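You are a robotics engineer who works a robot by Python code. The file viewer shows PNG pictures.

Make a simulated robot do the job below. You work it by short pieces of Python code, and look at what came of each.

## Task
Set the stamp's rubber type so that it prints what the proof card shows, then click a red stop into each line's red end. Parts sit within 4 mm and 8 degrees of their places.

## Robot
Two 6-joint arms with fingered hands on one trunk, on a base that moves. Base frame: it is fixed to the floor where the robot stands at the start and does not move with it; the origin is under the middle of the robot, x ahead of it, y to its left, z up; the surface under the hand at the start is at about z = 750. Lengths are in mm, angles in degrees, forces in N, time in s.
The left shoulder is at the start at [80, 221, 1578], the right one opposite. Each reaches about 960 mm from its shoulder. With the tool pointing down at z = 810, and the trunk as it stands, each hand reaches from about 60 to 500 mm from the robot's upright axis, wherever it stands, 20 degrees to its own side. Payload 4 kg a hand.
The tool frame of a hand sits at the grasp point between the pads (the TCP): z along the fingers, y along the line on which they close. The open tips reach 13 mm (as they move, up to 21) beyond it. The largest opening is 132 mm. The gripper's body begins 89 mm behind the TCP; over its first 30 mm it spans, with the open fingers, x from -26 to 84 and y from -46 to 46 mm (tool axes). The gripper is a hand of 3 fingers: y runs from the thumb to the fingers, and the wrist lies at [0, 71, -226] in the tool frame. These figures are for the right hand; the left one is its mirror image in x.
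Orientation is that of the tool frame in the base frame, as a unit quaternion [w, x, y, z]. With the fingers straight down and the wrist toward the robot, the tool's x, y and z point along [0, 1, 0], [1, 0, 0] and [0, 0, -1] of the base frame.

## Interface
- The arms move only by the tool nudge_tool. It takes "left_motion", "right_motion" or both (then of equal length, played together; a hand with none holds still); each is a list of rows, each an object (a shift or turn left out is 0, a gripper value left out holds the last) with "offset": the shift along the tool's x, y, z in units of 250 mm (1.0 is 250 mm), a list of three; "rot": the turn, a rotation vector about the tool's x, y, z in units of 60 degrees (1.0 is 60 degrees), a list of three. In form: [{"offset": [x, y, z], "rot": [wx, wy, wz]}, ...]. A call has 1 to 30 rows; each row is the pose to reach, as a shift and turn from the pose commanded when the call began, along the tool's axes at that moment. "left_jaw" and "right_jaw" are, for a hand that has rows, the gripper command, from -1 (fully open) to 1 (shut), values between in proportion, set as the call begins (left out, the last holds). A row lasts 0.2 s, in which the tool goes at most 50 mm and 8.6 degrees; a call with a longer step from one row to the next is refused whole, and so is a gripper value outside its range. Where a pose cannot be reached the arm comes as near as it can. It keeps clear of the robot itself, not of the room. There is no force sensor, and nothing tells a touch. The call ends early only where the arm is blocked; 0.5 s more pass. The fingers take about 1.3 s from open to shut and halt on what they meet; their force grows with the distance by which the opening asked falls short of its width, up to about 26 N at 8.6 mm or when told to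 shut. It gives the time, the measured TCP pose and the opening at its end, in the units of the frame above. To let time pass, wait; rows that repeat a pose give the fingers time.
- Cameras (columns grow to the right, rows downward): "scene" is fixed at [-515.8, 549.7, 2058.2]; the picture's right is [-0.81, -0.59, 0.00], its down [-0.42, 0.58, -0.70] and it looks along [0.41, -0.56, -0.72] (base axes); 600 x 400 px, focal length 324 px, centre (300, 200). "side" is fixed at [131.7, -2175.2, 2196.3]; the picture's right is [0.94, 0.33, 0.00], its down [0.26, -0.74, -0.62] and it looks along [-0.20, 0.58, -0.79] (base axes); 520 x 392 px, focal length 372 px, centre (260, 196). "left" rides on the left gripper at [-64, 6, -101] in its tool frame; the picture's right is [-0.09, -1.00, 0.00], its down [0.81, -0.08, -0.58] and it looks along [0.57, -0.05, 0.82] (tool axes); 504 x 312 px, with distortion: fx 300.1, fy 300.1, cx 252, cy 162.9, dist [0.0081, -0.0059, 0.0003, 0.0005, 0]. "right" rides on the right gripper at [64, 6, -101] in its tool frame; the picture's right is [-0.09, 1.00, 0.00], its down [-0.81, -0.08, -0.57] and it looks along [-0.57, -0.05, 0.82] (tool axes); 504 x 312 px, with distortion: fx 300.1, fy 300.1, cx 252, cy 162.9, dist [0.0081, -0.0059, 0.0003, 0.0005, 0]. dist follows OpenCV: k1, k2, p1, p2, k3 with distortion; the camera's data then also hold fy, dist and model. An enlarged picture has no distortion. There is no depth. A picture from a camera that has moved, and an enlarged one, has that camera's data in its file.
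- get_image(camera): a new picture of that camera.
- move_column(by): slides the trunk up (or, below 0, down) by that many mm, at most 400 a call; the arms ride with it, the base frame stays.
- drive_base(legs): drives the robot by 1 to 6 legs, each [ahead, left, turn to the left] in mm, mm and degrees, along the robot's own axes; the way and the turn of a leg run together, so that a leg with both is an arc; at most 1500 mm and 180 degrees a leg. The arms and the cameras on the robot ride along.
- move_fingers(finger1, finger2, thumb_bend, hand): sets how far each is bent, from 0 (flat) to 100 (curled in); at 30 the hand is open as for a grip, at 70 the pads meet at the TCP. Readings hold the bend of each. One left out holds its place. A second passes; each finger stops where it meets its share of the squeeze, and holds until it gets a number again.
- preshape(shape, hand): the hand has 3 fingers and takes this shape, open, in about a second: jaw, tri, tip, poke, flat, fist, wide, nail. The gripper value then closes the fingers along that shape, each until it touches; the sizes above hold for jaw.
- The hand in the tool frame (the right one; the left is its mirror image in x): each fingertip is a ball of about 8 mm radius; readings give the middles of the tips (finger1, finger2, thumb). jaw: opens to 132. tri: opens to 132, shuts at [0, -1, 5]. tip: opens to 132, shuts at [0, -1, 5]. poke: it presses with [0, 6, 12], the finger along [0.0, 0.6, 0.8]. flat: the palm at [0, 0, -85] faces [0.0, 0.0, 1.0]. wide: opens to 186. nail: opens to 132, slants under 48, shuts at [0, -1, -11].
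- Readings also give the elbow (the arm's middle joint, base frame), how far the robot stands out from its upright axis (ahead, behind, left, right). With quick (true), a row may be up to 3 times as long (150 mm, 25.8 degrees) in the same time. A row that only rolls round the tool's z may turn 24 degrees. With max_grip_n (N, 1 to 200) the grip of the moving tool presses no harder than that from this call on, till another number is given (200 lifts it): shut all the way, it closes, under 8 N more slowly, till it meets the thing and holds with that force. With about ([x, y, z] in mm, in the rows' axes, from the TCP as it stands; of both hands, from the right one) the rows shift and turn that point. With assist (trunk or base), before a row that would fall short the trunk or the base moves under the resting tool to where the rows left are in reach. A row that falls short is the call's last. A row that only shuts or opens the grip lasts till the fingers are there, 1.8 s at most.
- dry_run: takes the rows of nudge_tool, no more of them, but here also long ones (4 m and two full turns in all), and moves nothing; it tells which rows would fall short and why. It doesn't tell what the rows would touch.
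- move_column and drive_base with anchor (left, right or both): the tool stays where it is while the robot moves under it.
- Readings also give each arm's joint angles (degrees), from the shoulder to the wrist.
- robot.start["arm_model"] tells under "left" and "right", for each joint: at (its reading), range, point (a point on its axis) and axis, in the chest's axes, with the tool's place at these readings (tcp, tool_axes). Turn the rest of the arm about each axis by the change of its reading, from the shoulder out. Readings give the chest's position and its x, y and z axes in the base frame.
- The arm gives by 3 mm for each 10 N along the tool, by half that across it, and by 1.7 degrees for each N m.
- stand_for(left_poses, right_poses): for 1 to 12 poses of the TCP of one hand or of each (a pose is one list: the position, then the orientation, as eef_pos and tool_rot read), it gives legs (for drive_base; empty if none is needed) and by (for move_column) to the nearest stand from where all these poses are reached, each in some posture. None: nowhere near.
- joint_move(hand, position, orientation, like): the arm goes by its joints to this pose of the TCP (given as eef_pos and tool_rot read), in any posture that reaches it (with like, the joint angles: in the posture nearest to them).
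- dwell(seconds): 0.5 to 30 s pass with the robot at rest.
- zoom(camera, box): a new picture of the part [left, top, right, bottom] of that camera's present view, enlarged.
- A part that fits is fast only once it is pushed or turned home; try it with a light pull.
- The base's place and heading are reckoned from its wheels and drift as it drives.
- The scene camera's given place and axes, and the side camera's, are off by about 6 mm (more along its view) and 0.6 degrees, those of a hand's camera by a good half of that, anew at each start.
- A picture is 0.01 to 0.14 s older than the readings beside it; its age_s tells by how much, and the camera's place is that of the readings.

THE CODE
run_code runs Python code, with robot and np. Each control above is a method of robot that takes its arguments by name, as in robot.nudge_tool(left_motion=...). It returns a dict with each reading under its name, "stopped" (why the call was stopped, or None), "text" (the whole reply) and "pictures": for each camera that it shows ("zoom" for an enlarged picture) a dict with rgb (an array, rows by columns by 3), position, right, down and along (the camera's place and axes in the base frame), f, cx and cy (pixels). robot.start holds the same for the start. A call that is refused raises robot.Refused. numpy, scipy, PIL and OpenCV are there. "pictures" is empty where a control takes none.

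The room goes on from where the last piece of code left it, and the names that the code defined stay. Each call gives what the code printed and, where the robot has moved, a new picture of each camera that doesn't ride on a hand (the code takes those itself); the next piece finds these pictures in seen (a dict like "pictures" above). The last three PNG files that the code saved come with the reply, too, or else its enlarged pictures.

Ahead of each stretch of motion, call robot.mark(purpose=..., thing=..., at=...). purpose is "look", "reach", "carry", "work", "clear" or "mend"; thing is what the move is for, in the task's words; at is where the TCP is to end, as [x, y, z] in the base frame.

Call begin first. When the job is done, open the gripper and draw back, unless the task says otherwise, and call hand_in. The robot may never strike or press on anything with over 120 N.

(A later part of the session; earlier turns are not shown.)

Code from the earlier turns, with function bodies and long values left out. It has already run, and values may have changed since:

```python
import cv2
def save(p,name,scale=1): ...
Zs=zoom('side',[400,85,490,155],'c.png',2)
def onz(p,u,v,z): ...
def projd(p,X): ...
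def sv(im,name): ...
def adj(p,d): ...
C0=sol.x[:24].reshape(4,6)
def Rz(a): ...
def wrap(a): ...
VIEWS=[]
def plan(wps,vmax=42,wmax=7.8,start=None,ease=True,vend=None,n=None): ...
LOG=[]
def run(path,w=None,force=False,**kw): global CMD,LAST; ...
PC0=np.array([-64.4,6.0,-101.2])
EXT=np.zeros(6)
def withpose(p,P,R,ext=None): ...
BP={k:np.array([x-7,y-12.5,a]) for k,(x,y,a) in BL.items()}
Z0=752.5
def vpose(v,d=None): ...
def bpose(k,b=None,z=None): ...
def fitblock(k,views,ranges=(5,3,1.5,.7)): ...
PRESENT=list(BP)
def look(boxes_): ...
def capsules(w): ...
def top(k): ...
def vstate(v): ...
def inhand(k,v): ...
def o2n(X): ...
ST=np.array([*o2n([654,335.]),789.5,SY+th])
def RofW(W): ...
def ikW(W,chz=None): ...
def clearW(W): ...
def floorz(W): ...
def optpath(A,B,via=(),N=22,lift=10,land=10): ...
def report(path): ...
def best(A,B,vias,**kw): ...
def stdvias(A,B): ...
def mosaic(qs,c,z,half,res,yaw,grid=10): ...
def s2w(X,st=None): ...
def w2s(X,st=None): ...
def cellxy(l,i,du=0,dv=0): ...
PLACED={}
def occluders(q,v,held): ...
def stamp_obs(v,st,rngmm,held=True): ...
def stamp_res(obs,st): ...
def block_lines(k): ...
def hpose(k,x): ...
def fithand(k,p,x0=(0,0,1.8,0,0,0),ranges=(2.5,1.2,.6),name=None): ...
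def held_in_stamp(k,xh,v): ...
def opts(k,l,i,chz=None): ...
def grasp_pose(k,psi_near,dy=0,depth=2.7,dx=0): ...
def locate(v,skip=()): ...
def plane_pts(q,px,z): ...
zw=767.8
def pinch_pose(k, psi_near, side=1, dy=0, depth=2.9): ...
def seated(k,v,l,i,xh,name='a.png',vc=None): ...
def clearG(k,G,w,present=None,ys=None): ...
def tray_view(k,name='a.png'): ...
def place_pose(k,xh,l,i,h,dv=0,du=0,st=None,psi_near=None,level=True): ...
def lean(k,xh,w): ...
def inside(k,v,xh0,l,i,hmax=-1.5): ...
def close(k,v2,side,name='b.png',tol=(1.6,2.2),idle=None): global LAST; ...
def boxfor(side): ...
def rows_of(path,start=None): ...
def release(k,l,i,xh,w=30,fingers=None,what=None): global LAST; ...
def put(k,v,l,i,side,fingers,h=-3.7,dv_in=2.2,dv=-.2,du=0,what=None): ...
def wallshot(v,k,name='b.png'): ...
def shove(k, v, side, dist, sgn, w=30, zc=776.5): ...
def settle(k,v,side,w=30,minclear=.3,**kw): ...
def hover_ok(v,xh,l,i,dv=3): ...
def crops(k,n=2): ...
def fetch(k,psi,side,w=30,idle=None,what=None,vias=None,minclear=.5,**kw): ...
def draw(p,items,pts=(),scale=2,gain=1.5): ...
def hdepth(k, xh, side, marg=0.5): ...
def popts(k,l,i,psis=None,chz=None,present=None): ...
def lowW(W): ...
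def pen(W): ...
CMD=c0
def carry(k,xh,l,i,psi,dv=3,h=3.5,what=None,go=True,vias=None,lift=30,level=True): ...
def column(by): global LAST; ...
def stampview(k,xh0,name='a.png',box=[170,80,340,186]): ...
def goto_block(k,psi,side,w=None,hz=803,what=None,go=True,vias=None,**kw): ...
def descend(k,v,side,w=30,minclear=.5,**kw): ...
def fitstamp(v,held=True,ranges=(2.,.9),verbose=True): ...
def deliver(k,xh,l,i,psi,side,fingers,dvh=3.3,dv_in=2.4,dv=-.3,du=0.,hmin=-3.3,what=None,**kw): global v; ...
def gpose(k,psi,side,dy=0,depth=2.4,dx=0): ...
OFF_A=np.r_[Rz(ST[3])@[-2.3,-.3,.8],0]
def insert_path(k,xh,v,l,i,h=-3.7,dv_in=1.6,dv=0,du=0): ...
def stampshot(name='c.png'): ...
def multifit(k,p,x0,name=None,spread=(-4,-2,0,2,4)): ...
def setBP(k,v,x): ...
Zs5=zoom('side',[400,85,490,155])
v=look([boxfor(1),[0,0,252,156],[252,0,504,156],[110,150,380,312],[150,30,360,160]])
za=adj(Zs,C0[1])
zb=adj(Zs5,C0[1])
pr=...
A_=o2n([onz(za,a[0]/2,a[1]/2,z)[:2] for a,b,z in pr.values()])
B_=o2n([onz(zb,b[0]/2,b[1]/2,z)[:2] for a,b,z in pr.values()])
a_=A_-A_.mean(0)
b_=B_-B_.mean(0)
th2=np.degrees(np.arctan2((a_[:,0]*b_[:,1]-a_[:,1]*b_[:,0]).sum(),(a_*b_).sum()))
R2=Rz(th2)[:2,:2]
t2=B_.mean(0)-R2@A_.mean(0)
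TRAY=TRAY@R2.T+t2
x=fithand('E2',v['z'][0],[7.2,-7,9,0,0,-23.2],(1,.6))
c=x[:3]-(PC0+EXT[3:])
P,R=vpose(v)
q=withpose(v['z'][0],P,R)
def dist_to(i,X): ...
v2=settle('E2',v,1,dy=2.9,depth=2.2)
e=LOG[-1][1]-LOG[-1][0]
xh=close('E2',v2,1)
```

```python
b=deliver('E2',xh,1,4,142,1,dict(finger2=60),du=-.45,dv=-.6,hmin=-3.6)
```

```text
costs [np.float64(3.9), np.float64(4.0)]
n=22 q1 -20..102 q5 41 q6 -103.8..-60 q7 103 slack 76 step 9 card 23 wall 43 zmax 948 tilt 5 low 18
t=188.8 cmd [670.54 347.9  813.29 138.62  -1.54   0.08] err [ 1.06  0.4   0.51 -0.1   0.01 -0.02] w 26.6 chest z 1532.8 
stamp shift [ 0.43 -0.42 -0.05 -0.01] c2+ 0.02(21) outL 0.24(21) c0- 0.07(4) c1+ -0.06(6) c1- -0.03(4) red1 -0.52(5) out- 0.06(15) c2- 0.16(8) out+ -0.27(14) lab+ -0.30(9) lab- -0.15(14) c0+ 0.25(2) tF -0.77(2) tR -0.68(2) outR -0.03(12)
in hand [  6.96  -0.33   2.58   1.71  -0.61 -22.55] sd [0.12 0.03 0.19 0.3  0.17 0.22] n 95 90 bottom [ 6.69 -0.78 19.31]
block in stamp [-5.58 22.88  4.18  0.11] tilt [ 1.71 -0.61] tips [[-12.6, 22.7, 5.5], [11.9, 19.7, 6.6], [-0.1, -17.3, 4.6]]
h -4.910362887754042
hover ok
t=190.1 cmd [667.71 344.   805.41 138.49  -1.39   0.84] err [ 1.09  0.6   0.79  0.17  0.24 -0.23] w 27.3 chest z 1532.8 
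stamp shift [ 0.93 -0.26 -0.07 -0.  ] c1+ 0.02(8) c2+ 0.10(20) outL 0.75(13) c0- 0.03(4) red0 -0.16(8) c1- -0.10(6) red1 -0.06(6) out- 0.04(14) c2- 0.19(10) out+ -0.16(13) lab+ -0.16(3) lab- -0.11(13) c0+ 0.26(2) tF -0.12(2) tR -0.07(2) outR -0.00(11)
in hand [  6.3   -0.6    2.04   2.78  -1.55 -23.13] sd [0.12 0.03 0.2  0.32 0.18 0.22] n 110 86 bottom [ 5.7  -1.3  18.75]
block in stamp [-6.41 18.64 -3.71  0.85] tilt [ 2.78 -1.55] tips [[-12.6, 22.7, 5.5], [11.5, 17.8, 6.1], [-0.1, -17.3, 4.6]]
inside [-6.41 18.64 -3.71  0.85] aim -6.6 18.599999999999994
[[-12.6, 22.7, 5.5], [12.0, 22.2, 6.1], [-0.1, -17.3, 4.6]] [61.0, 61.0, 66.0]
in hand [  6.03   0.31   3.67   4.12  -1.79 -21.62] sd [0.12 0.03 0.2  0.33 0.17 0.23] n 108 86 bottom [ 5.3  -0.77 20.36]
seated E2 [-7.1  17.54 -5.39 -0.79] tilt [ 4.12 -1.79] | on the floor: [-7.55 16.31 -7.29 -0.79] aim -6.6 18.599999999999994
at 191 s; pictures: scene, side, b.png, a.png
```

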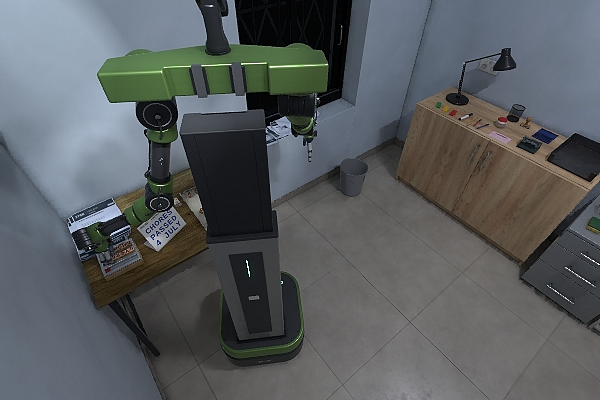

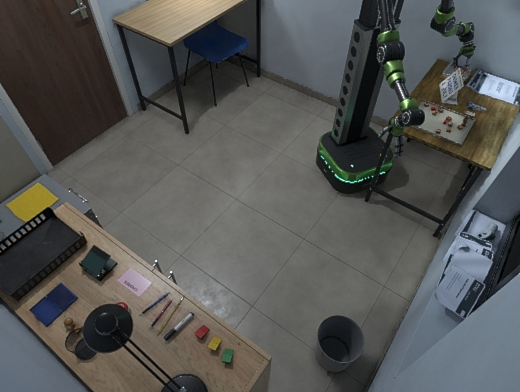

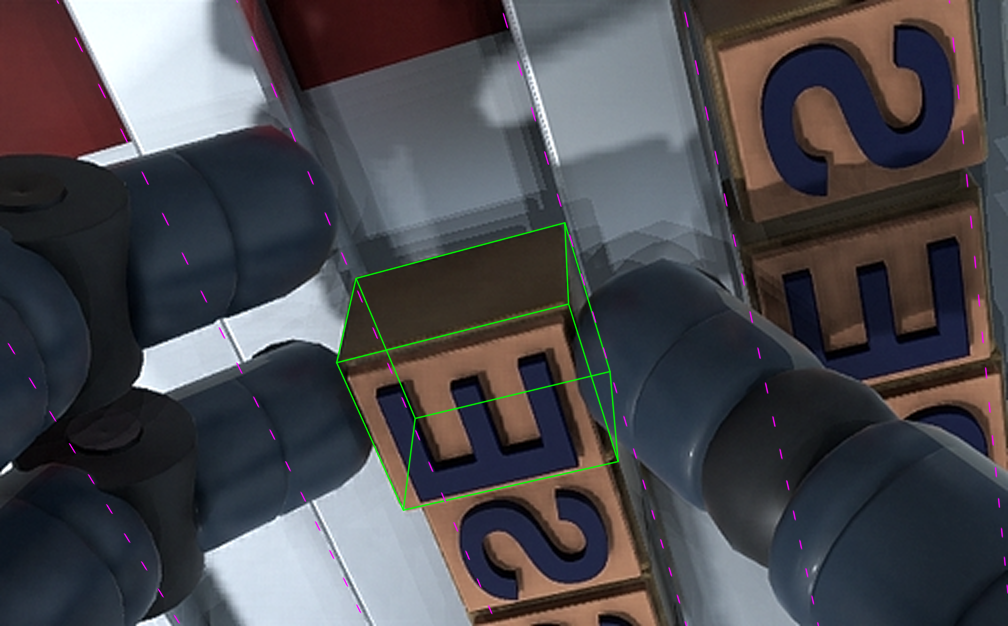

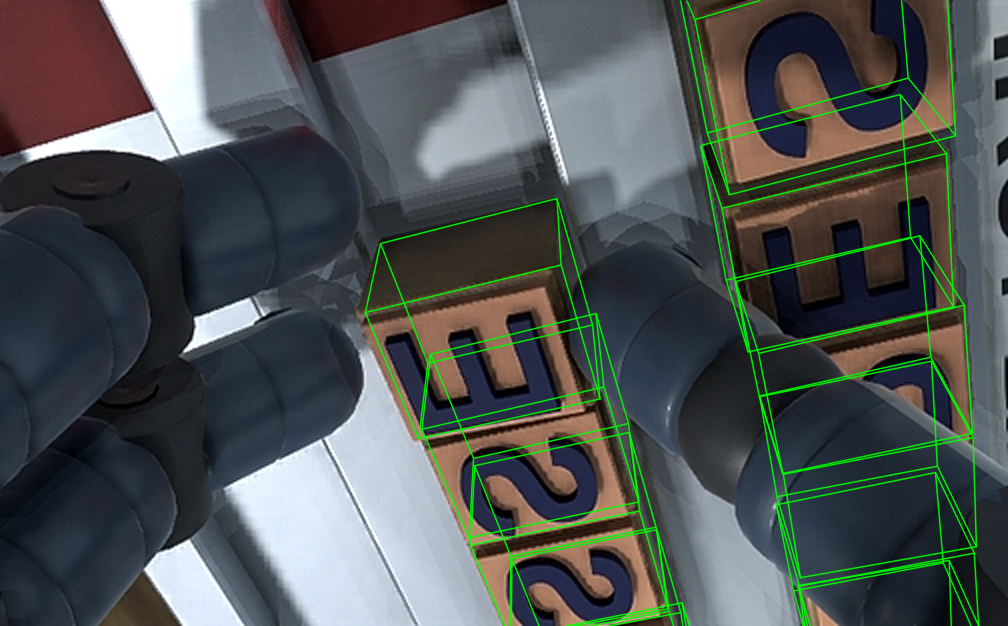

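```python
PLACED['E2']=np.array([-6.8,18.,-7.3,0])
def goto_block(k,psi,side,w=None,hz=803,what=None,go=True,vias=None,away=0,**kw):
    G=gpose(k,psi,side,**kw);Hh=G.copy();Hh[2]=hz
    sh=np.r_[Rz(ST[3])[:,0]*away,0,0,0]
    A=CMD+sh;A[2]=max(A[2]+10,830);S1=CMD+sh+[0,0,1.5,0,0,0];S2=CMD+sh+[0,0,8,0,0,0]
    X=best(A,Hh+[0,0,10,0,0,0],vias or stdvias(A,Hh));p_=np.r_[[S1,S2] if away else [S2],plan([A,*X,Hh+[0,0,10,0,0,0],Hh],start=S2)];print(report(p_),'low %.0f'%lowW(p_[4:-3]).min())
    if not go: return p_
    assert clearW(p_[4:])[0].min()>12 and lowW(p_[4:-3]).min()>-5
    robot.mark(purpose='reach',thing=what or 'letter %s in the tray'%k[0],at=[float(x) for x in G[:3]])
    return run(p_,w=w)
def tray_view(k,name='a.png',wide=True):
    v=look([[150,30,360,160],[0,0,252,156],[252,0,504,156],[110,150,380,312]]);VIEWS.append(v)
    b0=BP[k].copy()
    if wide:
        for kk in PRESENT:
            if kk not in FRESH:
                bb=BP[kk].copy();n,sd,_=fitblock(kk,[v],(4,2.5,1.2,.6))
                if n<30 or sd[:2].max()>.2: BP[kk]=bb
                else: print(kk,n,(BP[kk]-bb).round(1),end='; ')
    locate(v);n,sd,ob=fitblock(k,[v],(2,1,.6));print(k,'edges',n,'moved',BP[k]-b0,'at',BP[k])
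    v['ok']=n>45 and np.abs(BP[k]-b0)[:2].max()<4.5 and abs(BP[k][2]-b0[2])<5
    q=withpose(v['full'],*vpose(v));im=draw(q,[(kk,*bpose(kk)) for kk in PRESENT if np.linalg.norm(BP[kk][:2]-CMD[:2])<150],gain=1.3,scale=1.6)
    uv=projd(q,np.c_[np.r_[[TRAY[i]+(TRAY[(i+1)%4]-TRAY[i])*t for i in range(4) for t in np.arange(0,1,.02)]],np.full(200,zw)])*1.6
    for x in uv:
        if np.abs(x).max()<2000: cv2.circle(im,tuple(x.astype(int)),1,(255,0,255),-1)
    sv(im,name);return v
FRESH=set()
for side,psi in ((1,99),(0,117)):
    for dy in (0,-1.5,-2.5): print(side,dy,clearG('D',gpose('D',psi,side,dy=dy),29))
goto_block('D',99,1,away=1.,dy=-2)
v=tray_view('D');print(v['ok']);Zq=stampshot()
```

```text
1 0 [(1.3, 'wall', 7.0), (9.9, 'wall', 3.3), (22.3, 'F', 3.9)]
1 -1.5 [(2.3, 'wall', 6.2), (11.0, 'wall', 1.9), (22.3, 'F', 5.4)]
1 -2.5 [(3.1, 'wall', 5.8), (11.7, 'wall', 0.9), (22.2, 'F', 6.3)]
0 0 [(5.0, 'wall', 2.3), (5.5, 'r2', 2.3), (24.2, 'F', 3.7)]
0 -1.5 [(5.9, 'wall', 0.9), (5.9, 'r2', 0.9), (24.5, 'F', 5.2)]
0 -2.5 [(6.5, 'wall', -0.1), (6.1, 'r2', -0.1), (24.0, 'J', 6.2)]
costs [np.float64(3.0), np.float64(3.2)]
n=19 q1 22..102 q5 40 q6 -96.4..-54 q7 114 slack 72 step 10 card 22 wall 45 zmax 959 tilt 5 low 37
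t=195.4 cmd [ 578.32 -114.04  803.     98.65    0.      0.  ] err [-0.52 -1.76  0.1  -0.05 -0.24  0.1 ] w 26.4 chest z 1532.9 
J 39 [ 0.7  0.2 -0.1]; D 46 [0.8 0.2 0.6]; r1 36 [ 0.7 -1.4  1.9]; located [ 0.16  0.24 -0.05  0.18 -0.03  0.54] sd [0.05 0.06 0.08] n 186 150 ['4', '7', 'D', 'F', 'J', 'r1', 'r2', 'r3']
D edges 43 moved [0.61 0.27 0.54] at [ 572.66 -113.11  -62.11]
False
at 195 s; pictures: scene, side, a.png, c.png
```

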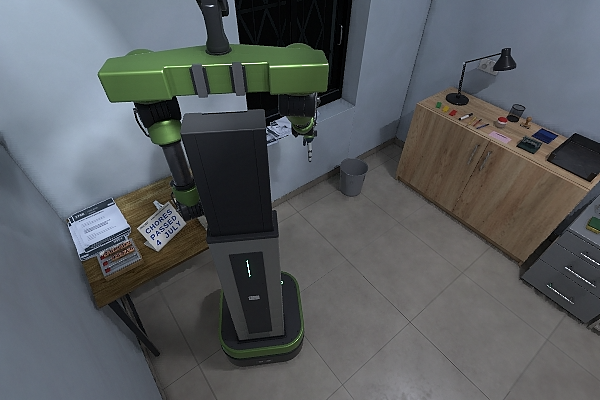

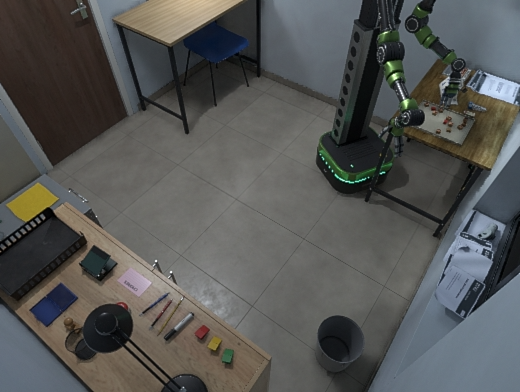

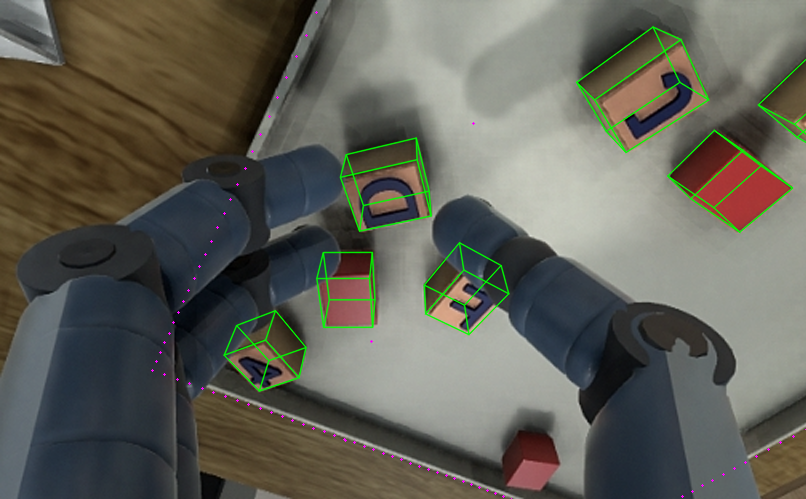

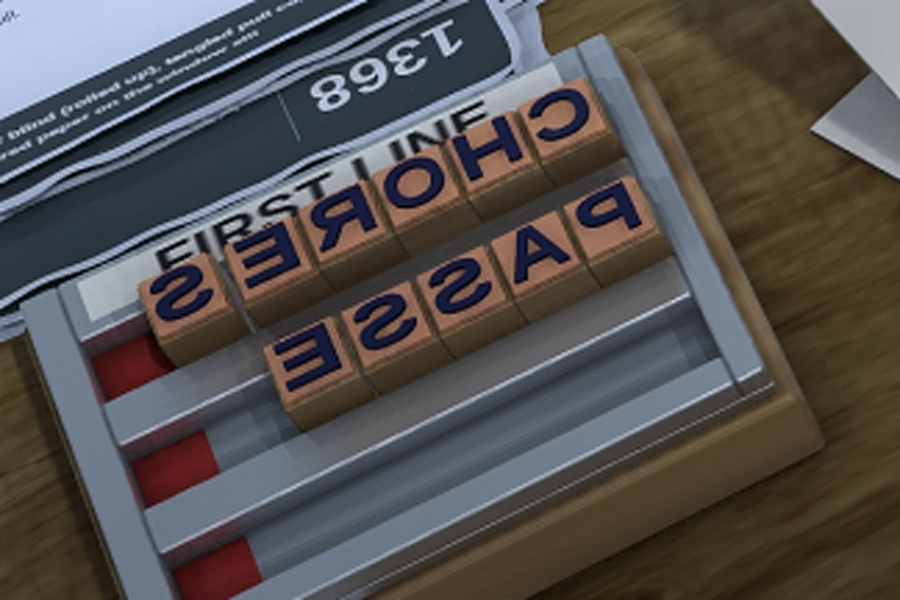

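```python
v2=descend('D',v,1,w=29,dy=-1.4)
e=LOG[-1][1]-LOG[-1][0];assert e[2]<2.2,e
xh=close('D',v2,1)
```

```text
clearance [(1.9, 'wall', 6.3), (10.7, 'wall', 1.9), (23.2, 'F', 5.3)]
t=197.2 cmd [ 579.06 -110.88  776.74   99.28    0.      0.  ] err [-0.26  0.18 -0.24 -0.11  0.12 -0.11] w 28.5 chest z 1532.8 
in hand [  5.28   0.11   2.1    0.11  -0.15 -19.1 ] sd [0.11 0.03 0.19 0.28 0.18 0.24] n 100 98 bottom [ 5.23  0.09 18.84]
before closing [  5.36   0.11   2.22   0.11  -0.15 -19.1 ] want [6.1 1.  2.4]
[[-11.8, 21.3, 5.6], [11.7, 19.7, 5.7], [-0.5, -16.6, 4.7]] [61.0, 63.0, 67.0]
in hand [  5.13   0.45   2.22   0.13  -0.14 -20.36] sd [0.11 0.03 0.18 0.3  0.18 0.24] n 102 92 bottom [ 5.09  0.42 18.96]
at 198 s; pictures: scene, side, b.png
```

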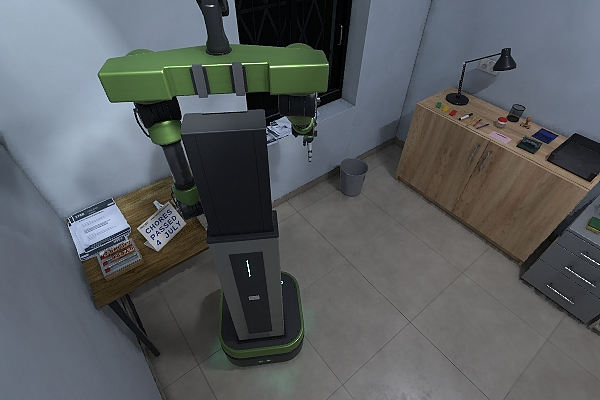

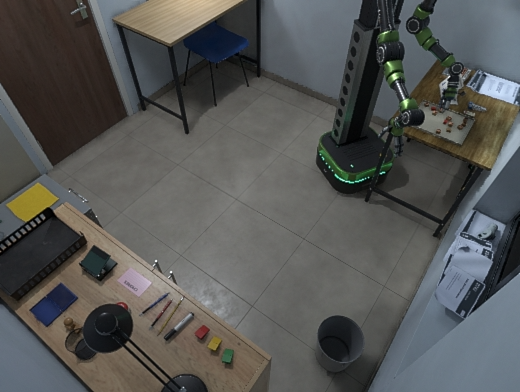

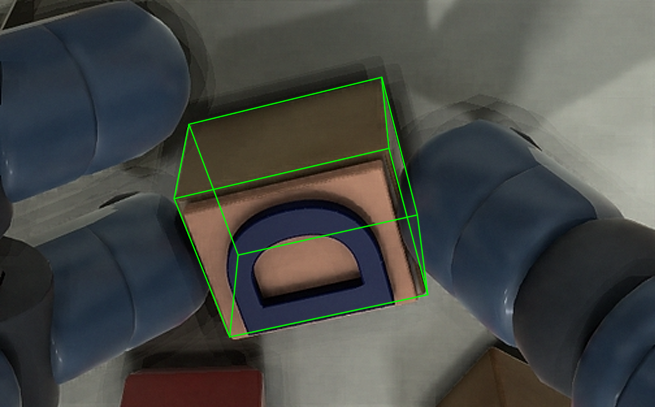

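```python
b=deliver('D',xh,1,5,142,1,dict(finger2=60),du=-.45,dv=-1.3,dv_in=1.6,hmin=-3.6,dvh=2.5)
```

```text
costs [np.float64(3.1), np.float64(3.4)]
n=19 q1 22..104 q5 41 q6 -100.0..-53 q7 115 slack 65 step 10 card 24 wall 26 zmax 949 tilt 11 low 17
t=203.0 cmd [676.01 364.63 813.07 140.56   0.    -0.  ] err [-0.01  0.57  0.13  0.11  0.05 -0.1 ] w 25.6 chest z 1532.8 
stamp shift [ 0.22  0.32  0.13 -0.01] c2+ 0.04(24) outL 0.32(47) c0- 0.06(4) red0 -0.76(8) c1+ -0.17(2) out+ -0.02(14) lab+ 0.03(3) lab- -0.03(4) labL -0.79(3) c0+ 0.40(2) tF -0.79(2) tR -0.75(2) out- -0.07(15) outR -0.85(10) c2- 0.14(16)
in hand [  5.16   0.7    2.22   1.6   -0.64 -20.5 ] sd [0.12 0.03 0.21 0.3  0.17 0.24] n 94 89 bottom [ 4.89  0.28 18.96]
block in stamp [-6.84 42.05  3.23  0.18] tilt [ 1.6  -0.64] tips [[-11.8, 21.3, 5.6], [11.7, 19.7, 5.7], [-0.5, -16.6, 4.7]]
h -4.982476587340514
hover ok
t=204.4 cmd [674.84 360.31 806.14 140.37  -1.31   0.82] err [-0.04  0.49 -0.54  0.03 -0.06 -0.07] w 25.3 chest z 1532.8 
stamp shift [ 0.01  0.4   0.19 -0.02] c2+ -0.02(22) outL 0.16(40) c0- 0.17(4) c1+ 0.04(2) out- -0.13(15) out+ 0.10(13) lab+ 0.10(2) lab- 0.15(4) c0+ 0.55(2) outR -0.67(11) c2- 0.07(15)
in hand [  4.46   1.2    1.52   1.86  -0.71 -20.66] sd [0.09 0.03 0.15 0.29 0.17 0.22] n 110 109 bottom [ 4.16  0.71 18.25]
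block in stamp [-6.76 37.47 -3.2   0.23] tilt [ 1.86 -0.71] tips [[-11.8, 21.3, 5.6], [11.7, 19.7, 5.7], [0.5, -16.5, 4.8]]
inside [-6.76 37.47 -3.2   0.23] aim -6.6 38.75
[[-11.8, 21.3, 5.6], [11.9, 23.1, 6.3], [0.6, -16.4, 6.2]] [61.0, 61.0, 67.0]
in hand [  4.88   2.11   5.     3.52  -2.14 -18.37] sd [0.14 0.04 0.25 0.43 0.18 0.28] n 88 75 bottom [ 4.1  1.2 21.7]
seated D [-7.68 36.48 -5.82 -2.12] tilt [ 3.52 -2.14] | on the floor: [-8.01 35.56 -7.29 -2.12] aim -6.6 38.75
at 205 s; pictures: scene, side, b.png, a.png
```

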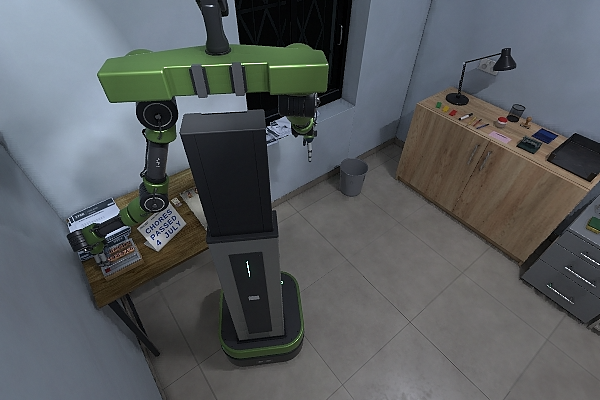

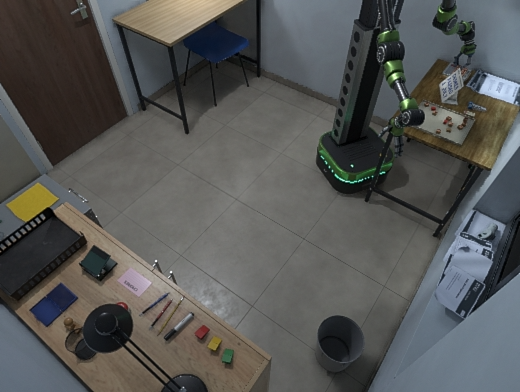

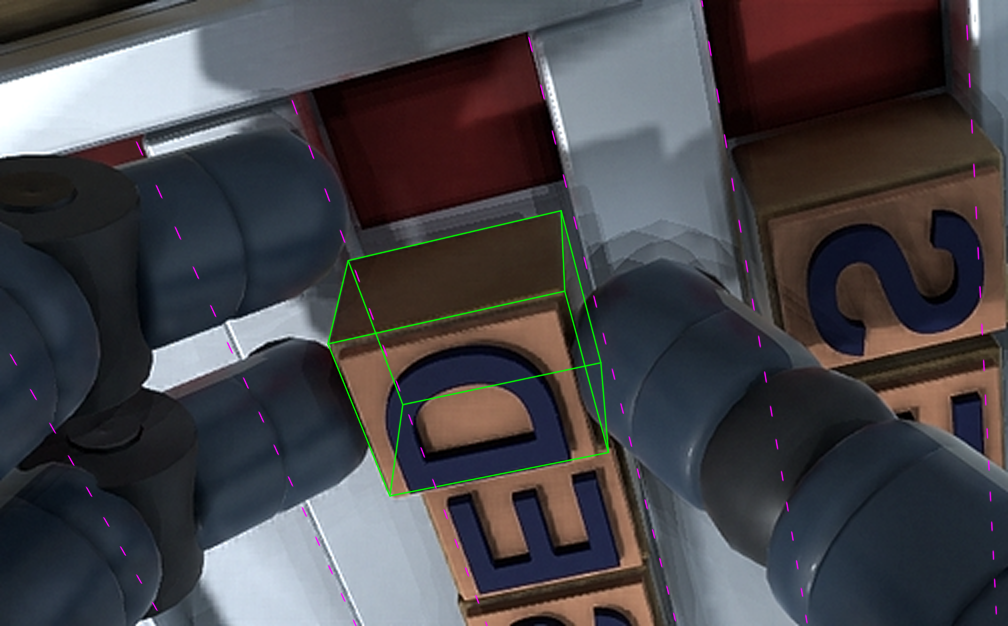

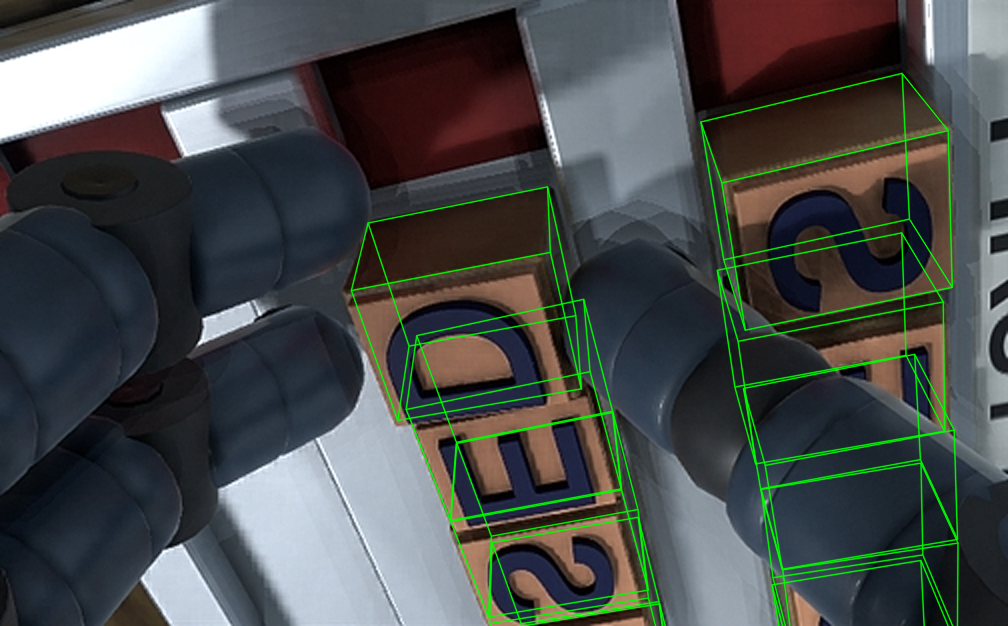

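```python
PLACED['D']=np.array([-7.,37.,-7.3,0]);PLACED['S3'][1]=39.4
pres=list(PRESENT)
for i,k in enumerate(['4','_','J','U','L','Y']): popts(k,2,i,present=pres);pres.remove(k)
```

```text
4  1 pick   21 q6 -94/-98 q7 49 slack 147 (2.3, 'r2') | place  -38 q1 81 q6 -91/-95 card 23 wall 191
4  0 pick   39 q6 -85/-89 q7 59 slack 156 (0.3, 'wall') | place  -19 q1 83 q6 -100/-104 card 35 wall 162
4 -1 pick   58 q6 -75/-78 q7 70 slack 165 (-0.8, 'wall') | place   -0 q1 86 q6 -107/-111 card 20 wall 134
4  1 pick -159 q6 -74/-77 q7 -71 slack 165 (-3.9, 'wall') | place  142 q1 106 q6 -82/-85 card 39 wall 128
4  0 pick -141 q6 -85/-89 q7 -60 slack 156 (0.8, 'wall') | place  161 q1 105 q6 -69/-73 card 46 wall 148
4 -1 pick -122 q6 -94/-97 q7 -49 slack 147 (3.8, 'wall') | place  180 q1 103 q6 -55/-59 card 42 wall 158
_  1 pick  -21 q6 -87/-100 q7 22 slack 0 (25.2, 'L') | place  -38 q1 83 q6 -90/-94 card 41 wall 171
_  0 pick   -2 q6 -89/-97 q7 37 slack 12 (20.7, '7') | place  -19 q1 85 q6 -99/-103 card 34 wall 142
_ -1 pick   16 q6 -86/-92 q7 51 slack 27 (6.6, '7') | place   -0 q1 88 q6 -105/-110 card 27 wall 113
_  1 pick  159 q6 -41/-46 q7 -120 slack 78 (15.8, '7') | place  142 q1 107 q6 -82/-85 card 58 wall 107
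_  0 pick  178 q6 -54/-58 q7 -98 slack 66 (11.4, 'L') | place  161 q1 106 q6 -70/-73 card 56 wall 128
_ -1 pick -164 q6 -66/-70 q7 -82 slack 50 (10.8, 'L') | place  180 q1 104 q6 -56/-60 card 50 wall 138
J  1 pick  125 q6 -32/-37 q7 151 slack 125 (17.9, '7') | place  -38 q1 85 q6 -89/-93 card 60 wall 150
J  0 pick  144 q6 -30/-35 q7 -164 slack 126 (21.3, '7') | place  -19 q1 86 q6 -98/-102 card 43 wall 122
J -1 pick  162 q6 -40/-44 q7 -127 slack 121 (9.5, 'r1') | place   -0 q1 89 q6 -104/-109 card 40 wall 93
J  1 pick  -55 q6 -106/-112 q7 -9 slack 51 (-2.0, 'r1') | place  142 q1 107 q6 -82/-86 card 76 wall 87
J  0 pick  -36 q6 -107/-113 q7 5 slack 51 (10.0, '7') | place  161 q1 107 q6 -71/-74 card 74 wall 108
J -1 pick  -18 q6 -105/-111 q7 19 slack 55 (24.0, '7') | place  180 q1 105 q6 -57/-61 card 68 wall 118
U  1 pick  148 q6 -30/-35 q7 -168 slack 85 (4.1, 'wall') | place  -38 q1 86 q6 -87/-91 card 69 wall 130
U  0 pick  167 q6 -37/-42 q7 -131 slack 80 (4.4, 'wall') | place  -19 q1 88 q6 -96/-101 card 56 wall 102
U -1 pick -175 q6 -49/-53 q7 -106 slack 69 (-7.0, 'Y') | place   -0 q1 91 q6 -103/-108 card 59 wall 73
U  1 pick  -32 q6 -89/-104 q7 4 slack -4 (4.1, 'wall') | place  142 q1 108 q6 -82/-86 card 95 wall 67
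U  0 pick  -13 q6 -90/-103 q7 16 slack 1 (4.4, 'wall') | place  161 q1 108 q6 -71/-75 card 93 wall 87
U -1 pick    5 q6 -92/-100 q7 31 slack 10 (4.4, 'wall') | place  180 q1 106 q6 -58/-62 card 87 wall 98
L  1 pick  157 q6 -46/-51 q7 -111 slack 78 (15.4, 'wall') | place  -38 q1 88 q6 -86/-90 card 80 wall 110
L  0 pick  176 q6 -59/-63 q7 -92 slack 65 (2.7, 'wall') | place  -19 q1 89 q6 -95/-99 card 74 wall 82
L -1 pick -166 q6 -70/-75 q7 -76 slack 47 (-4.1, 'wall') | place   -0 q1 92 q6 -101/-106 card 77 wall 53
L  1 pick  -23 q6 -91/-100 q7 28 slack 6 (-0.2, 'wall') | place  142 q1 109 q6 -82/-86 card 113 wall 47
L  0 pick   -4 q6 -89/-96 q7 43 slack 19 (12.7, 'wall') | place  161 q1 109 q6 -71/-75 card 111 wall 67
L -1 pick   14 q6 -84/-89 q7 57 slack 35 (11.9, 'wall') | place  180 q1 107 q6 -58/-62 card 105 wall 78
Y  1 pick  101 q6 -43/-48 q7 116 slack 70 (19.2, '7') | place  -38 q1 89 q6 -84/-89 card 98 wall 90
Y  0 pick  120 q6 -33/-38 q7 145 slack 79 (5.3, '7') | place  -19 q1 91 q6 -93/-98 card 93 wall 62
Y -1 pick  139 q6 -29/-35 q7 -172 slack 81 (-1.3, '7') | place   -0 q1 93 q6 -99/-104 card 95 wall 33
Y  1 pick  -79 q6 -89/-101 q7 -23 slack 2 (19.2, '7') | place  142 q1 109 q6 -82/-86 card 131 wall 27
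Y  0 pick  -60 q6 -89/-102 q7 -10 slack -6 (12.5, 'wall') | place  161 q1 109 q6 -71/-75 card 129 wall 47
Y -1 pick  -41 q6 -90/-102 q7 1 slack -8 (8.8, 'wall') | place  180 q1 107 q6 -58/-62 card 123 wall 57
at 205 s; pictures: none, as the robot has not moved
```

```python
def fetch(k,psi,side,w=30,idle=None,what=None,vias=None,minclear=.5,away=0,**kw):
    global v,v2
    G=gpose(k,psi,side,**kw);c=clearG(k,G,w);print(G,c);assert min(x[0] for x in c)>minclear
    goto_block(k,psi,side,what=what,vias=vias,away=away,**kw)
    v=tray_view(k);assert v['ok'] or v['n']>34
    v2=descend(k,v,side,w=w,minclear=minclear-.5,**kw)
    e=LOG[-1][1]-LOG[-1][0];assert e[2]<2.4,e
    return close(k,v2,side,idle=idle)
_tv=tray_view
def tray_view(k,name='a.png',wide=True):
    b0=BP[k].copy();v=_tv(k,name,wide);n,sd,_=fitblock(k,[v],(.6,));v['n']=n if np.abs(BP[k]-b0)[:2].max()<4.5 and abs(BP[k][2]-b0[2])<5 and sd[:2].max()<.15 else 0;return v
xh=fetch('4',21,1,away=1.,dy=-.6);Zq=stampshot()
```

```text
[488.81 -87.61 776.91  20.53   0.     0.  ] [(2.2, 'r2', 6.9), (6.4, 'wall', 3.2), (7.3, 'wall', 5.0)]
costs [np.float64(4.2), np.float64(4.9)]
n=21 q1 16..103 q5 40 q6 -111.0..-79 q7 82 slack 62 step 10 card 23 wall 29 zmax 944 tilt 3 low 36
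t=210.8 cmd [488.81 -87.61 803.    20.53   0.     0.  ] err [-1.11 -1.69 -0.5   0.25 -0.19  0.13] w 25.6 chest z 1533.6 
4 edges 0 moved [0. 0. 0.] at [486.86 -81.82  39.23]
Traceback (most recent call last):
  File "code97", line 13, in <module>
    xh=fetch('4',21,1,away=1.,dy=-.6);Zq=stampshot()
  File "code97", line 6, in fetch
    v=tray_view(k);assert v['ok'] or v['n']>34
  File "code97", line 12, in tray_view
    b0=BP[k].copy();v=_tv(k,name,wide);n,sd,_=fitblock(k,[v],(.6,));v['n']=n if np.abs(BP[k]-b0)[:2].max()<4.5 and abs(BP[k][2]-b0[2])<5 and sd[:2].max()<.15 else 0;return v
                                                                                                                                             ~~^^^^
TypeError: 'NoneType' object is not subscriptable
at 211 s; pictures: scene, side, a.png
```

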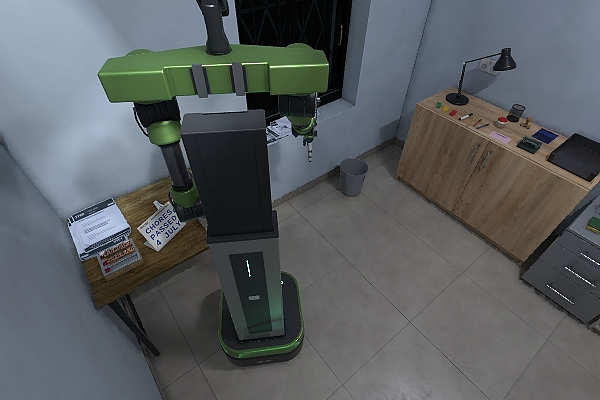

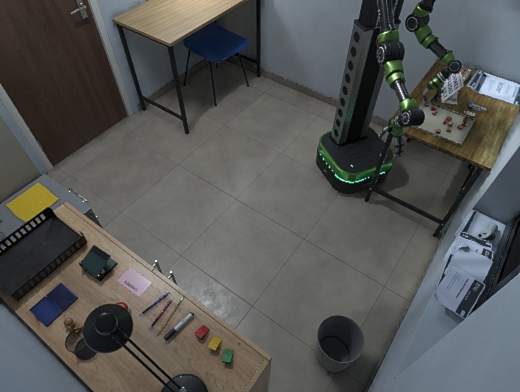

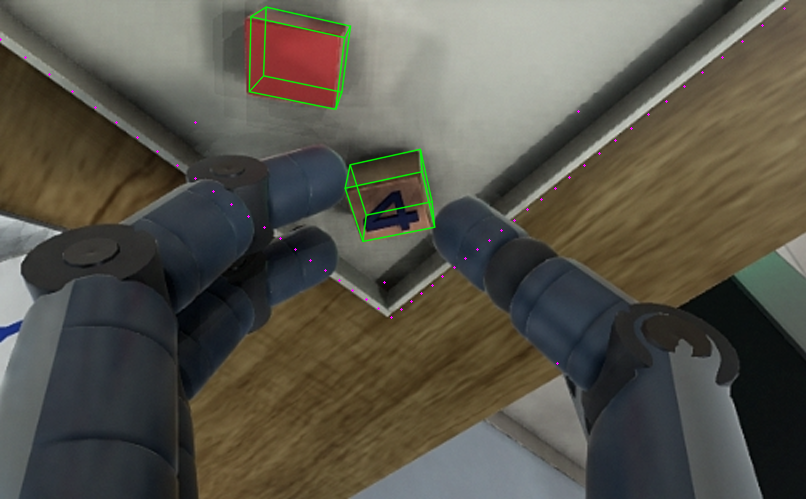

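```python
_look=look
def look(boxes_):
    v=_look(boxes_);q=withpose(v['full'],v['P'],v['R'])
    v['present']=[k for k in PRESENT if (bpose(k)[0]-q['position'])@q['along']>60];return v
def tray_view(k,name='a.png',wide=True):
    b0=BP[k].copy();v=_tv(k,name,wide);n,sd,_=fitblock(k,[v],(.6,))
    v['n']=n if n and np.abs(BP[k]-b0)[:2].max()<4.5 and abs(BP[k][2]-b0[2])<5 and sd[:2].max()<.15 else 0;return v
v=tray_view('4');assert v['n']>34
v2=descend('4',v,1,dy=-.6)
e=LOG[-1][1]-LOG[-1][0];assert e[2]<2.4,e
xh=close('4',v2,1);Zq=stampshot()
```

```text
4 54 [ 0.5  0.6 -0.1]; r2 41 [1.  0.5 2.4]; located [-0.05  0.01 -0.    0.01 -0.19  0.43] sd [0.07 0.1  0.17] n 109 75 ['4', 'r2']
4 edges 57 moved [0.32 0.57 0.01] at [487.18 -81.25  39.23]
clearance [(2.7, 'r2', 6.9), (5.9, 'wall', 3.2), (7.4, 'wall', 5.0)]
t=212.1 cmd [490.49 -84.7  777.13  20.28   0.     0.  ] err [-0.79 -1.   -0.23 -0.08 -0.12  0.23] w 27.8 chest z 1533.6 
in hand [  4.85  -1.13   2.02  -0.14  -0.47 -19.45] sd [0.09 0.03 0.14 0.36 0.17 0.27] n 111 101 bottom [ 4.73 -1.06 18.76]
before closing [  4.95  -1.14   2.17  -0.14  -0.47 -19.45] want [6.1 0.2 2.4]
[[-12.2, 23.0, 5.7], [11.6, 19.7, 6.1], [-0.7, -16.3, 4.9]] [61.0, 62.0, 67.0]
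in hand [  5.43   1.8    1.74   3.17  -1.09 -21.66] sd [0.09 0.03 0.15 0.31 0.18 0.24] n 112 97 bottom [ 4.94  0.96 18.46]
at 213 s; pictures: scene, side, a.png, b.png, c.png
```

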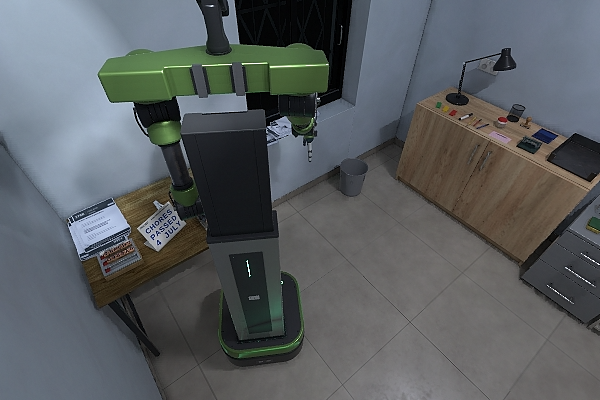

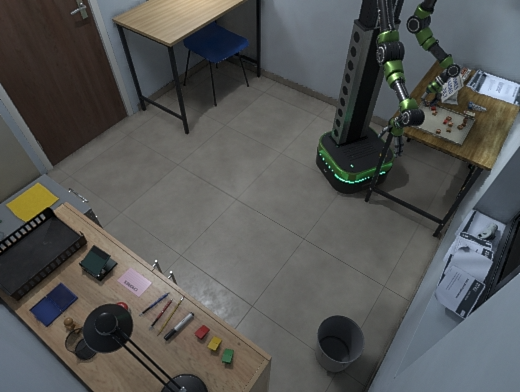

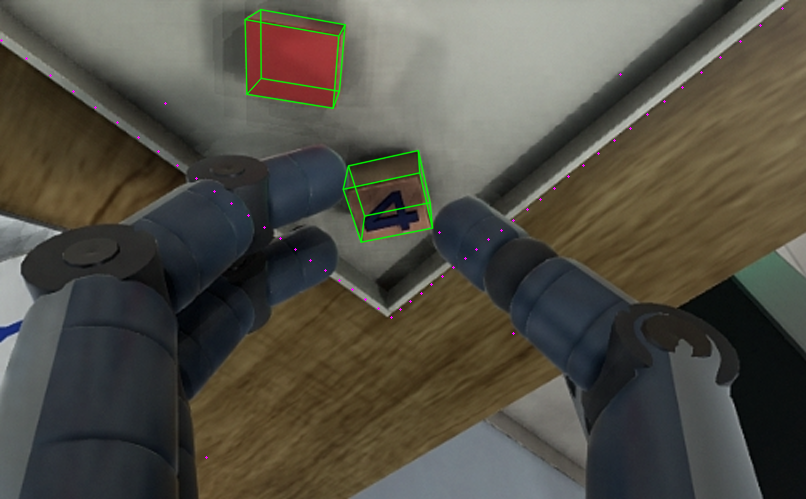

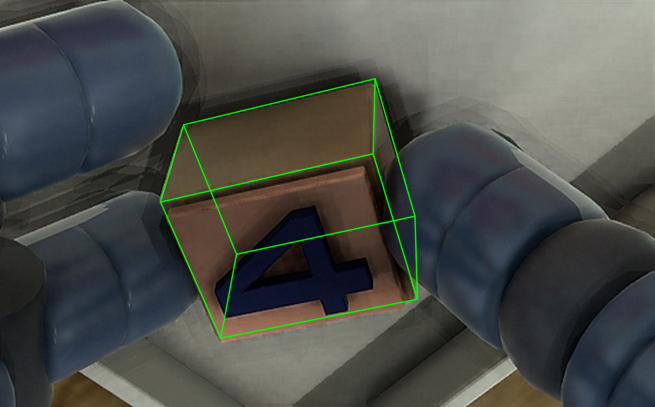

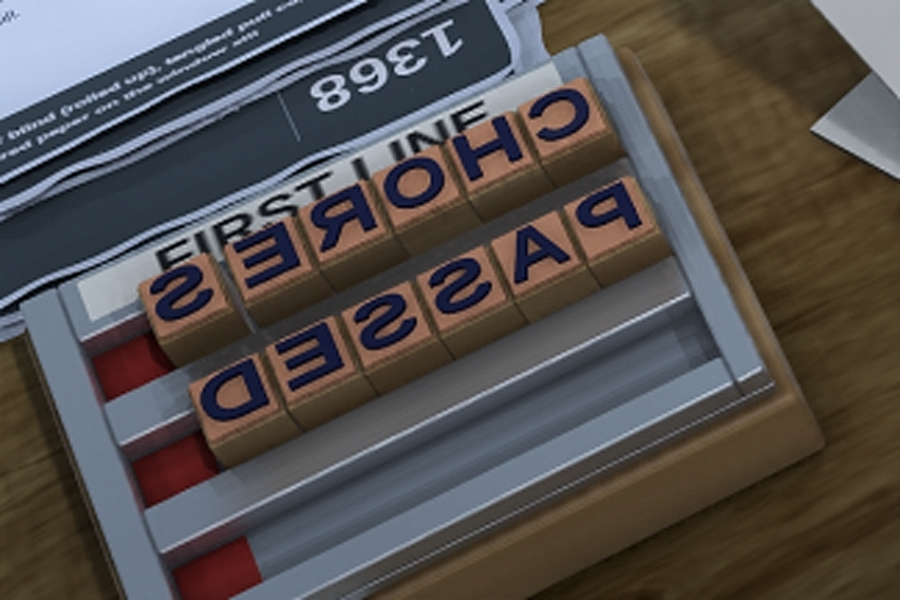

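```python
OFF=OFF_A.copy()
p_=carry('4',xh,2,0,-38,go=False)
print(np.round(p_,1))
stampshot()
```

```text
costs [np.float64(3.7), np.float64(8.4)]
n=20 q1 13..83 q5 36 q6 -111.3..-88 q7 76 slack 137 step 15 card 24 wall 190 zmax 849 tilt 16 low -0
[[490.5 -84.7 795.5  20.3   0.    0. ]
 [499.3 -96.4 813.5  15.9  -0.5   0.7]
 [510.4 -99.1 816.1   8.5  -1.4  -0.2]
 [519.9 -96.5 816.4   1.2  -2.4  -1.7]
 [528.3 -90.7 815.9  -6.   -3.3  -3.6]
 [535.7 -82.4 814.9 -13.2  -4.2  -5.7]
 [541.8 -71.2 813.7 -20.3  -5.1  -7.9]
 [546.3 -56.  812.5 -27.4  -5.8 -10.2]
 [547.  -33.8 811.7 -34.5  -6.  -12.5]
 [542.9   2.5 811.5 -41.1  -5.2 -14.6]
 [540.3  42.7 813.6 -44.4  -3.3 -15.3]
 [539.8  82.7 819.7 -45.7  -1.8 -14.9]
 [540.1 122.4 826.9 -45.9  -1.  -13.4]
 [540.5 162.  835.2 -45.4  -0.8 -11.1]
 [542.9 201.4 843.6 -44.5  -1.   -8.1]
 [553.1 239.9 849.4 -43.1  -1.5  -4.3]
 [577.6 268.  846.6 -41.5  -2.2  -0.4]
 [592.9 277.3 832.  -40.7  -2.6   1.5]
 [592.9 277.3 819.4 -40.7  -2.6   1.5]
 [592.9 277.3 813.4 -40.7  -2.6   1.5]]
at 213 s; pictures: c.png
```

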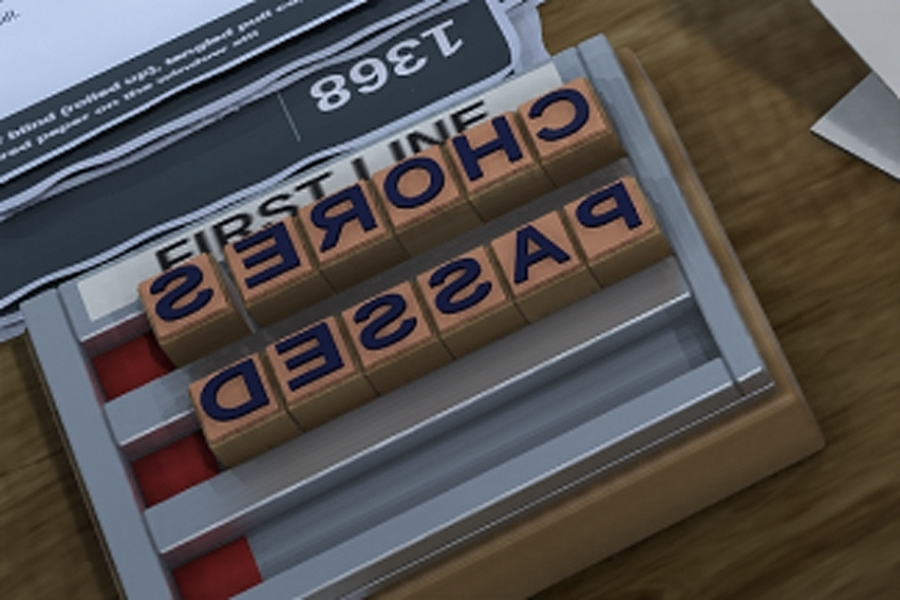

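```python
r=carry('4',xh,2,0,-38,dv=3.3,what="figure 4 to line 3")
v=stampview('4',xh,box=boxfor(1),name='b.png');print('h',hdepth('4',v['xh'],1),hover_ok(v,xh,2,0,3.3),v['st'])
```

```text
costs [np.float64(3.7), np.float64(8.3)]
n=20 q1 13..83 q5 36 q6 -111.3..-88 q7 77 slack 137 step 15 card 24 wall 190 zmax 851 tilt 16 low -0
t=217.9 cmd [593.03 277.56 813.42 -40.75  -2.6    1.49] err [ 1.47  0.24 -0.62 -0.    0.2   0.18] w 25.5 chest z 1533.1 
stamp shift [-2.14 -0.23  0.06 -0.02] out- -0.09(21) c2+ 0.03(20) c2- -0.00(27) outR -0.51(10) outL 0.10(33) c0- -0.15(3) c1- -0.00(3)
in hand [  5.98   1.64   2.15   1.44  -0.83 -20.54] sd [0.1  0.03 0.16 0.3  0.17 0.22] n 109 103 bottom [ 5.67  1.27 18.88]
block in stamp [-46.48 -58.52   3.21  -1.13] tilt [ 1.44 -0.83] tips [[-12.2, 23.0, 5.7], [11.8, 18.6, 5.5], [-0.7, -16.3, 4.9]]
hover ok
h -4.628716126094691 True [663.11 320.31 790.67 -19.1 ]
at 218 s; pictures: scene, side, b.png
```

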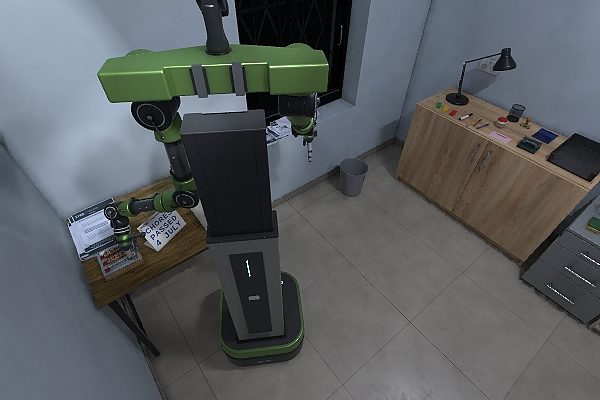

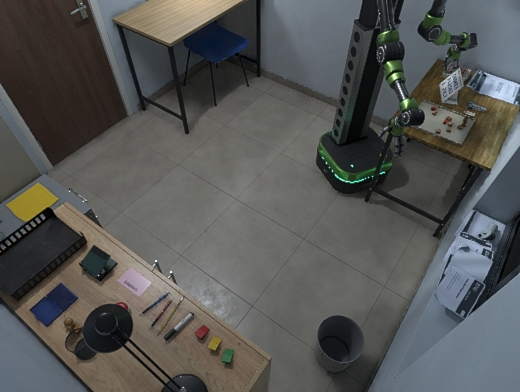

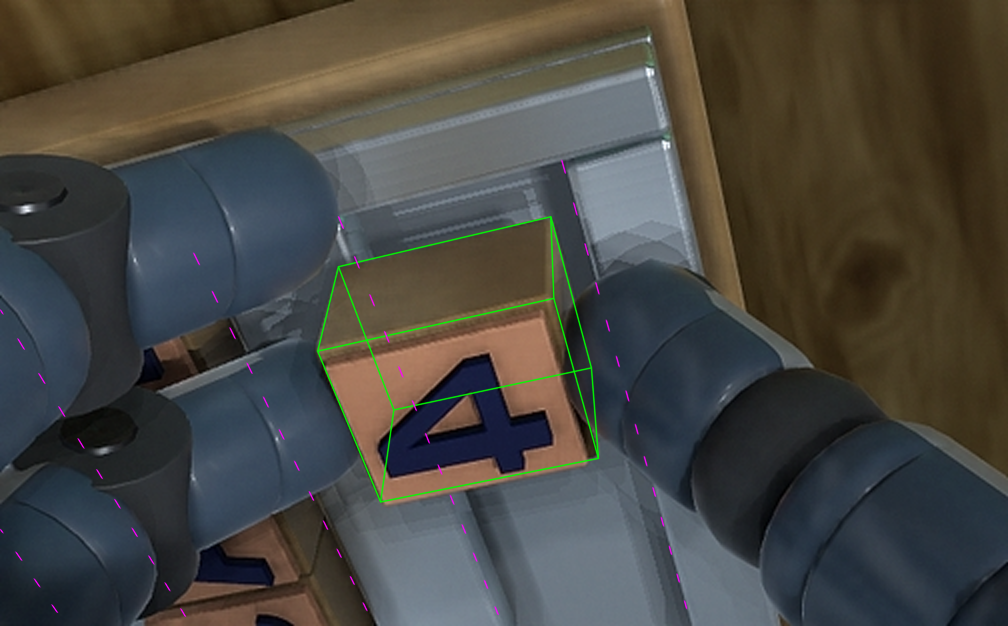

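```python
put('4',v,2,0,1,dict(thumb_bend=61),h=-3.2,dv_in=1.4,dv=.3,du=.1,what='figure 4 in line 3')
```

```text
t=219.1 cmd [590.84 274.92 807.11 -39.59  -1.14   0.96] err [ 0.86  1.08 -0.11 -0.11 -0.07 -0.01] w 25.5 chest z 1533.1 
stamp shift [-0.07 -0.23 -0.01 -0.01] outR 0.13(4) c2+ 0.36(1) c1- 0.22(1) c2- -0.06(24) red2 -0.08(4)
in hand [  6.01   1.69   2.21   1.42   0.24 -20.41] sd [0.1  0.03 0.16 0.3  0.17 0.24] n 109 103 bottom [ 6.    1.27 18.95]
block in stamp [-51.5  -60.78  -2.53  -0.23] tilt [1.42 0.24] tips [[-12.2, 23.0, 5.7], [11.8, 18.6, 5.5], [-0.7, -16.3, 4.9]]
NOT SURE [-51.5  -60.78  -2.53  -0.23] aim -48.35 -62.0
Traceback (most recent call last):
  File "code103", line 2, in <module>
    put('4',v,2,0,1,dict(thumb_bend=61),h=-3.2,dv_in=1.4,dv=.3,du=.1,what='figure 4 in line 3')
    ~~~^^^^^^^^^^^^^^^^^^^^^^^^^^^^^^^^^^^^^^^^^^^^^^^^^^^^^^^^^^^^^^^^^^^^^^^^^^^^^^^^^^^^^^^^
  File "code60", line 15, in put
    sv(draw(v['z'][0],[]),'a.png');raise RuntimeError('check')
                                   ^^^^^^^^^^^^^^^^^^^^^^^^^^^
RuntimeError: check
at 219 s; pictures: scene, side, a.png
```

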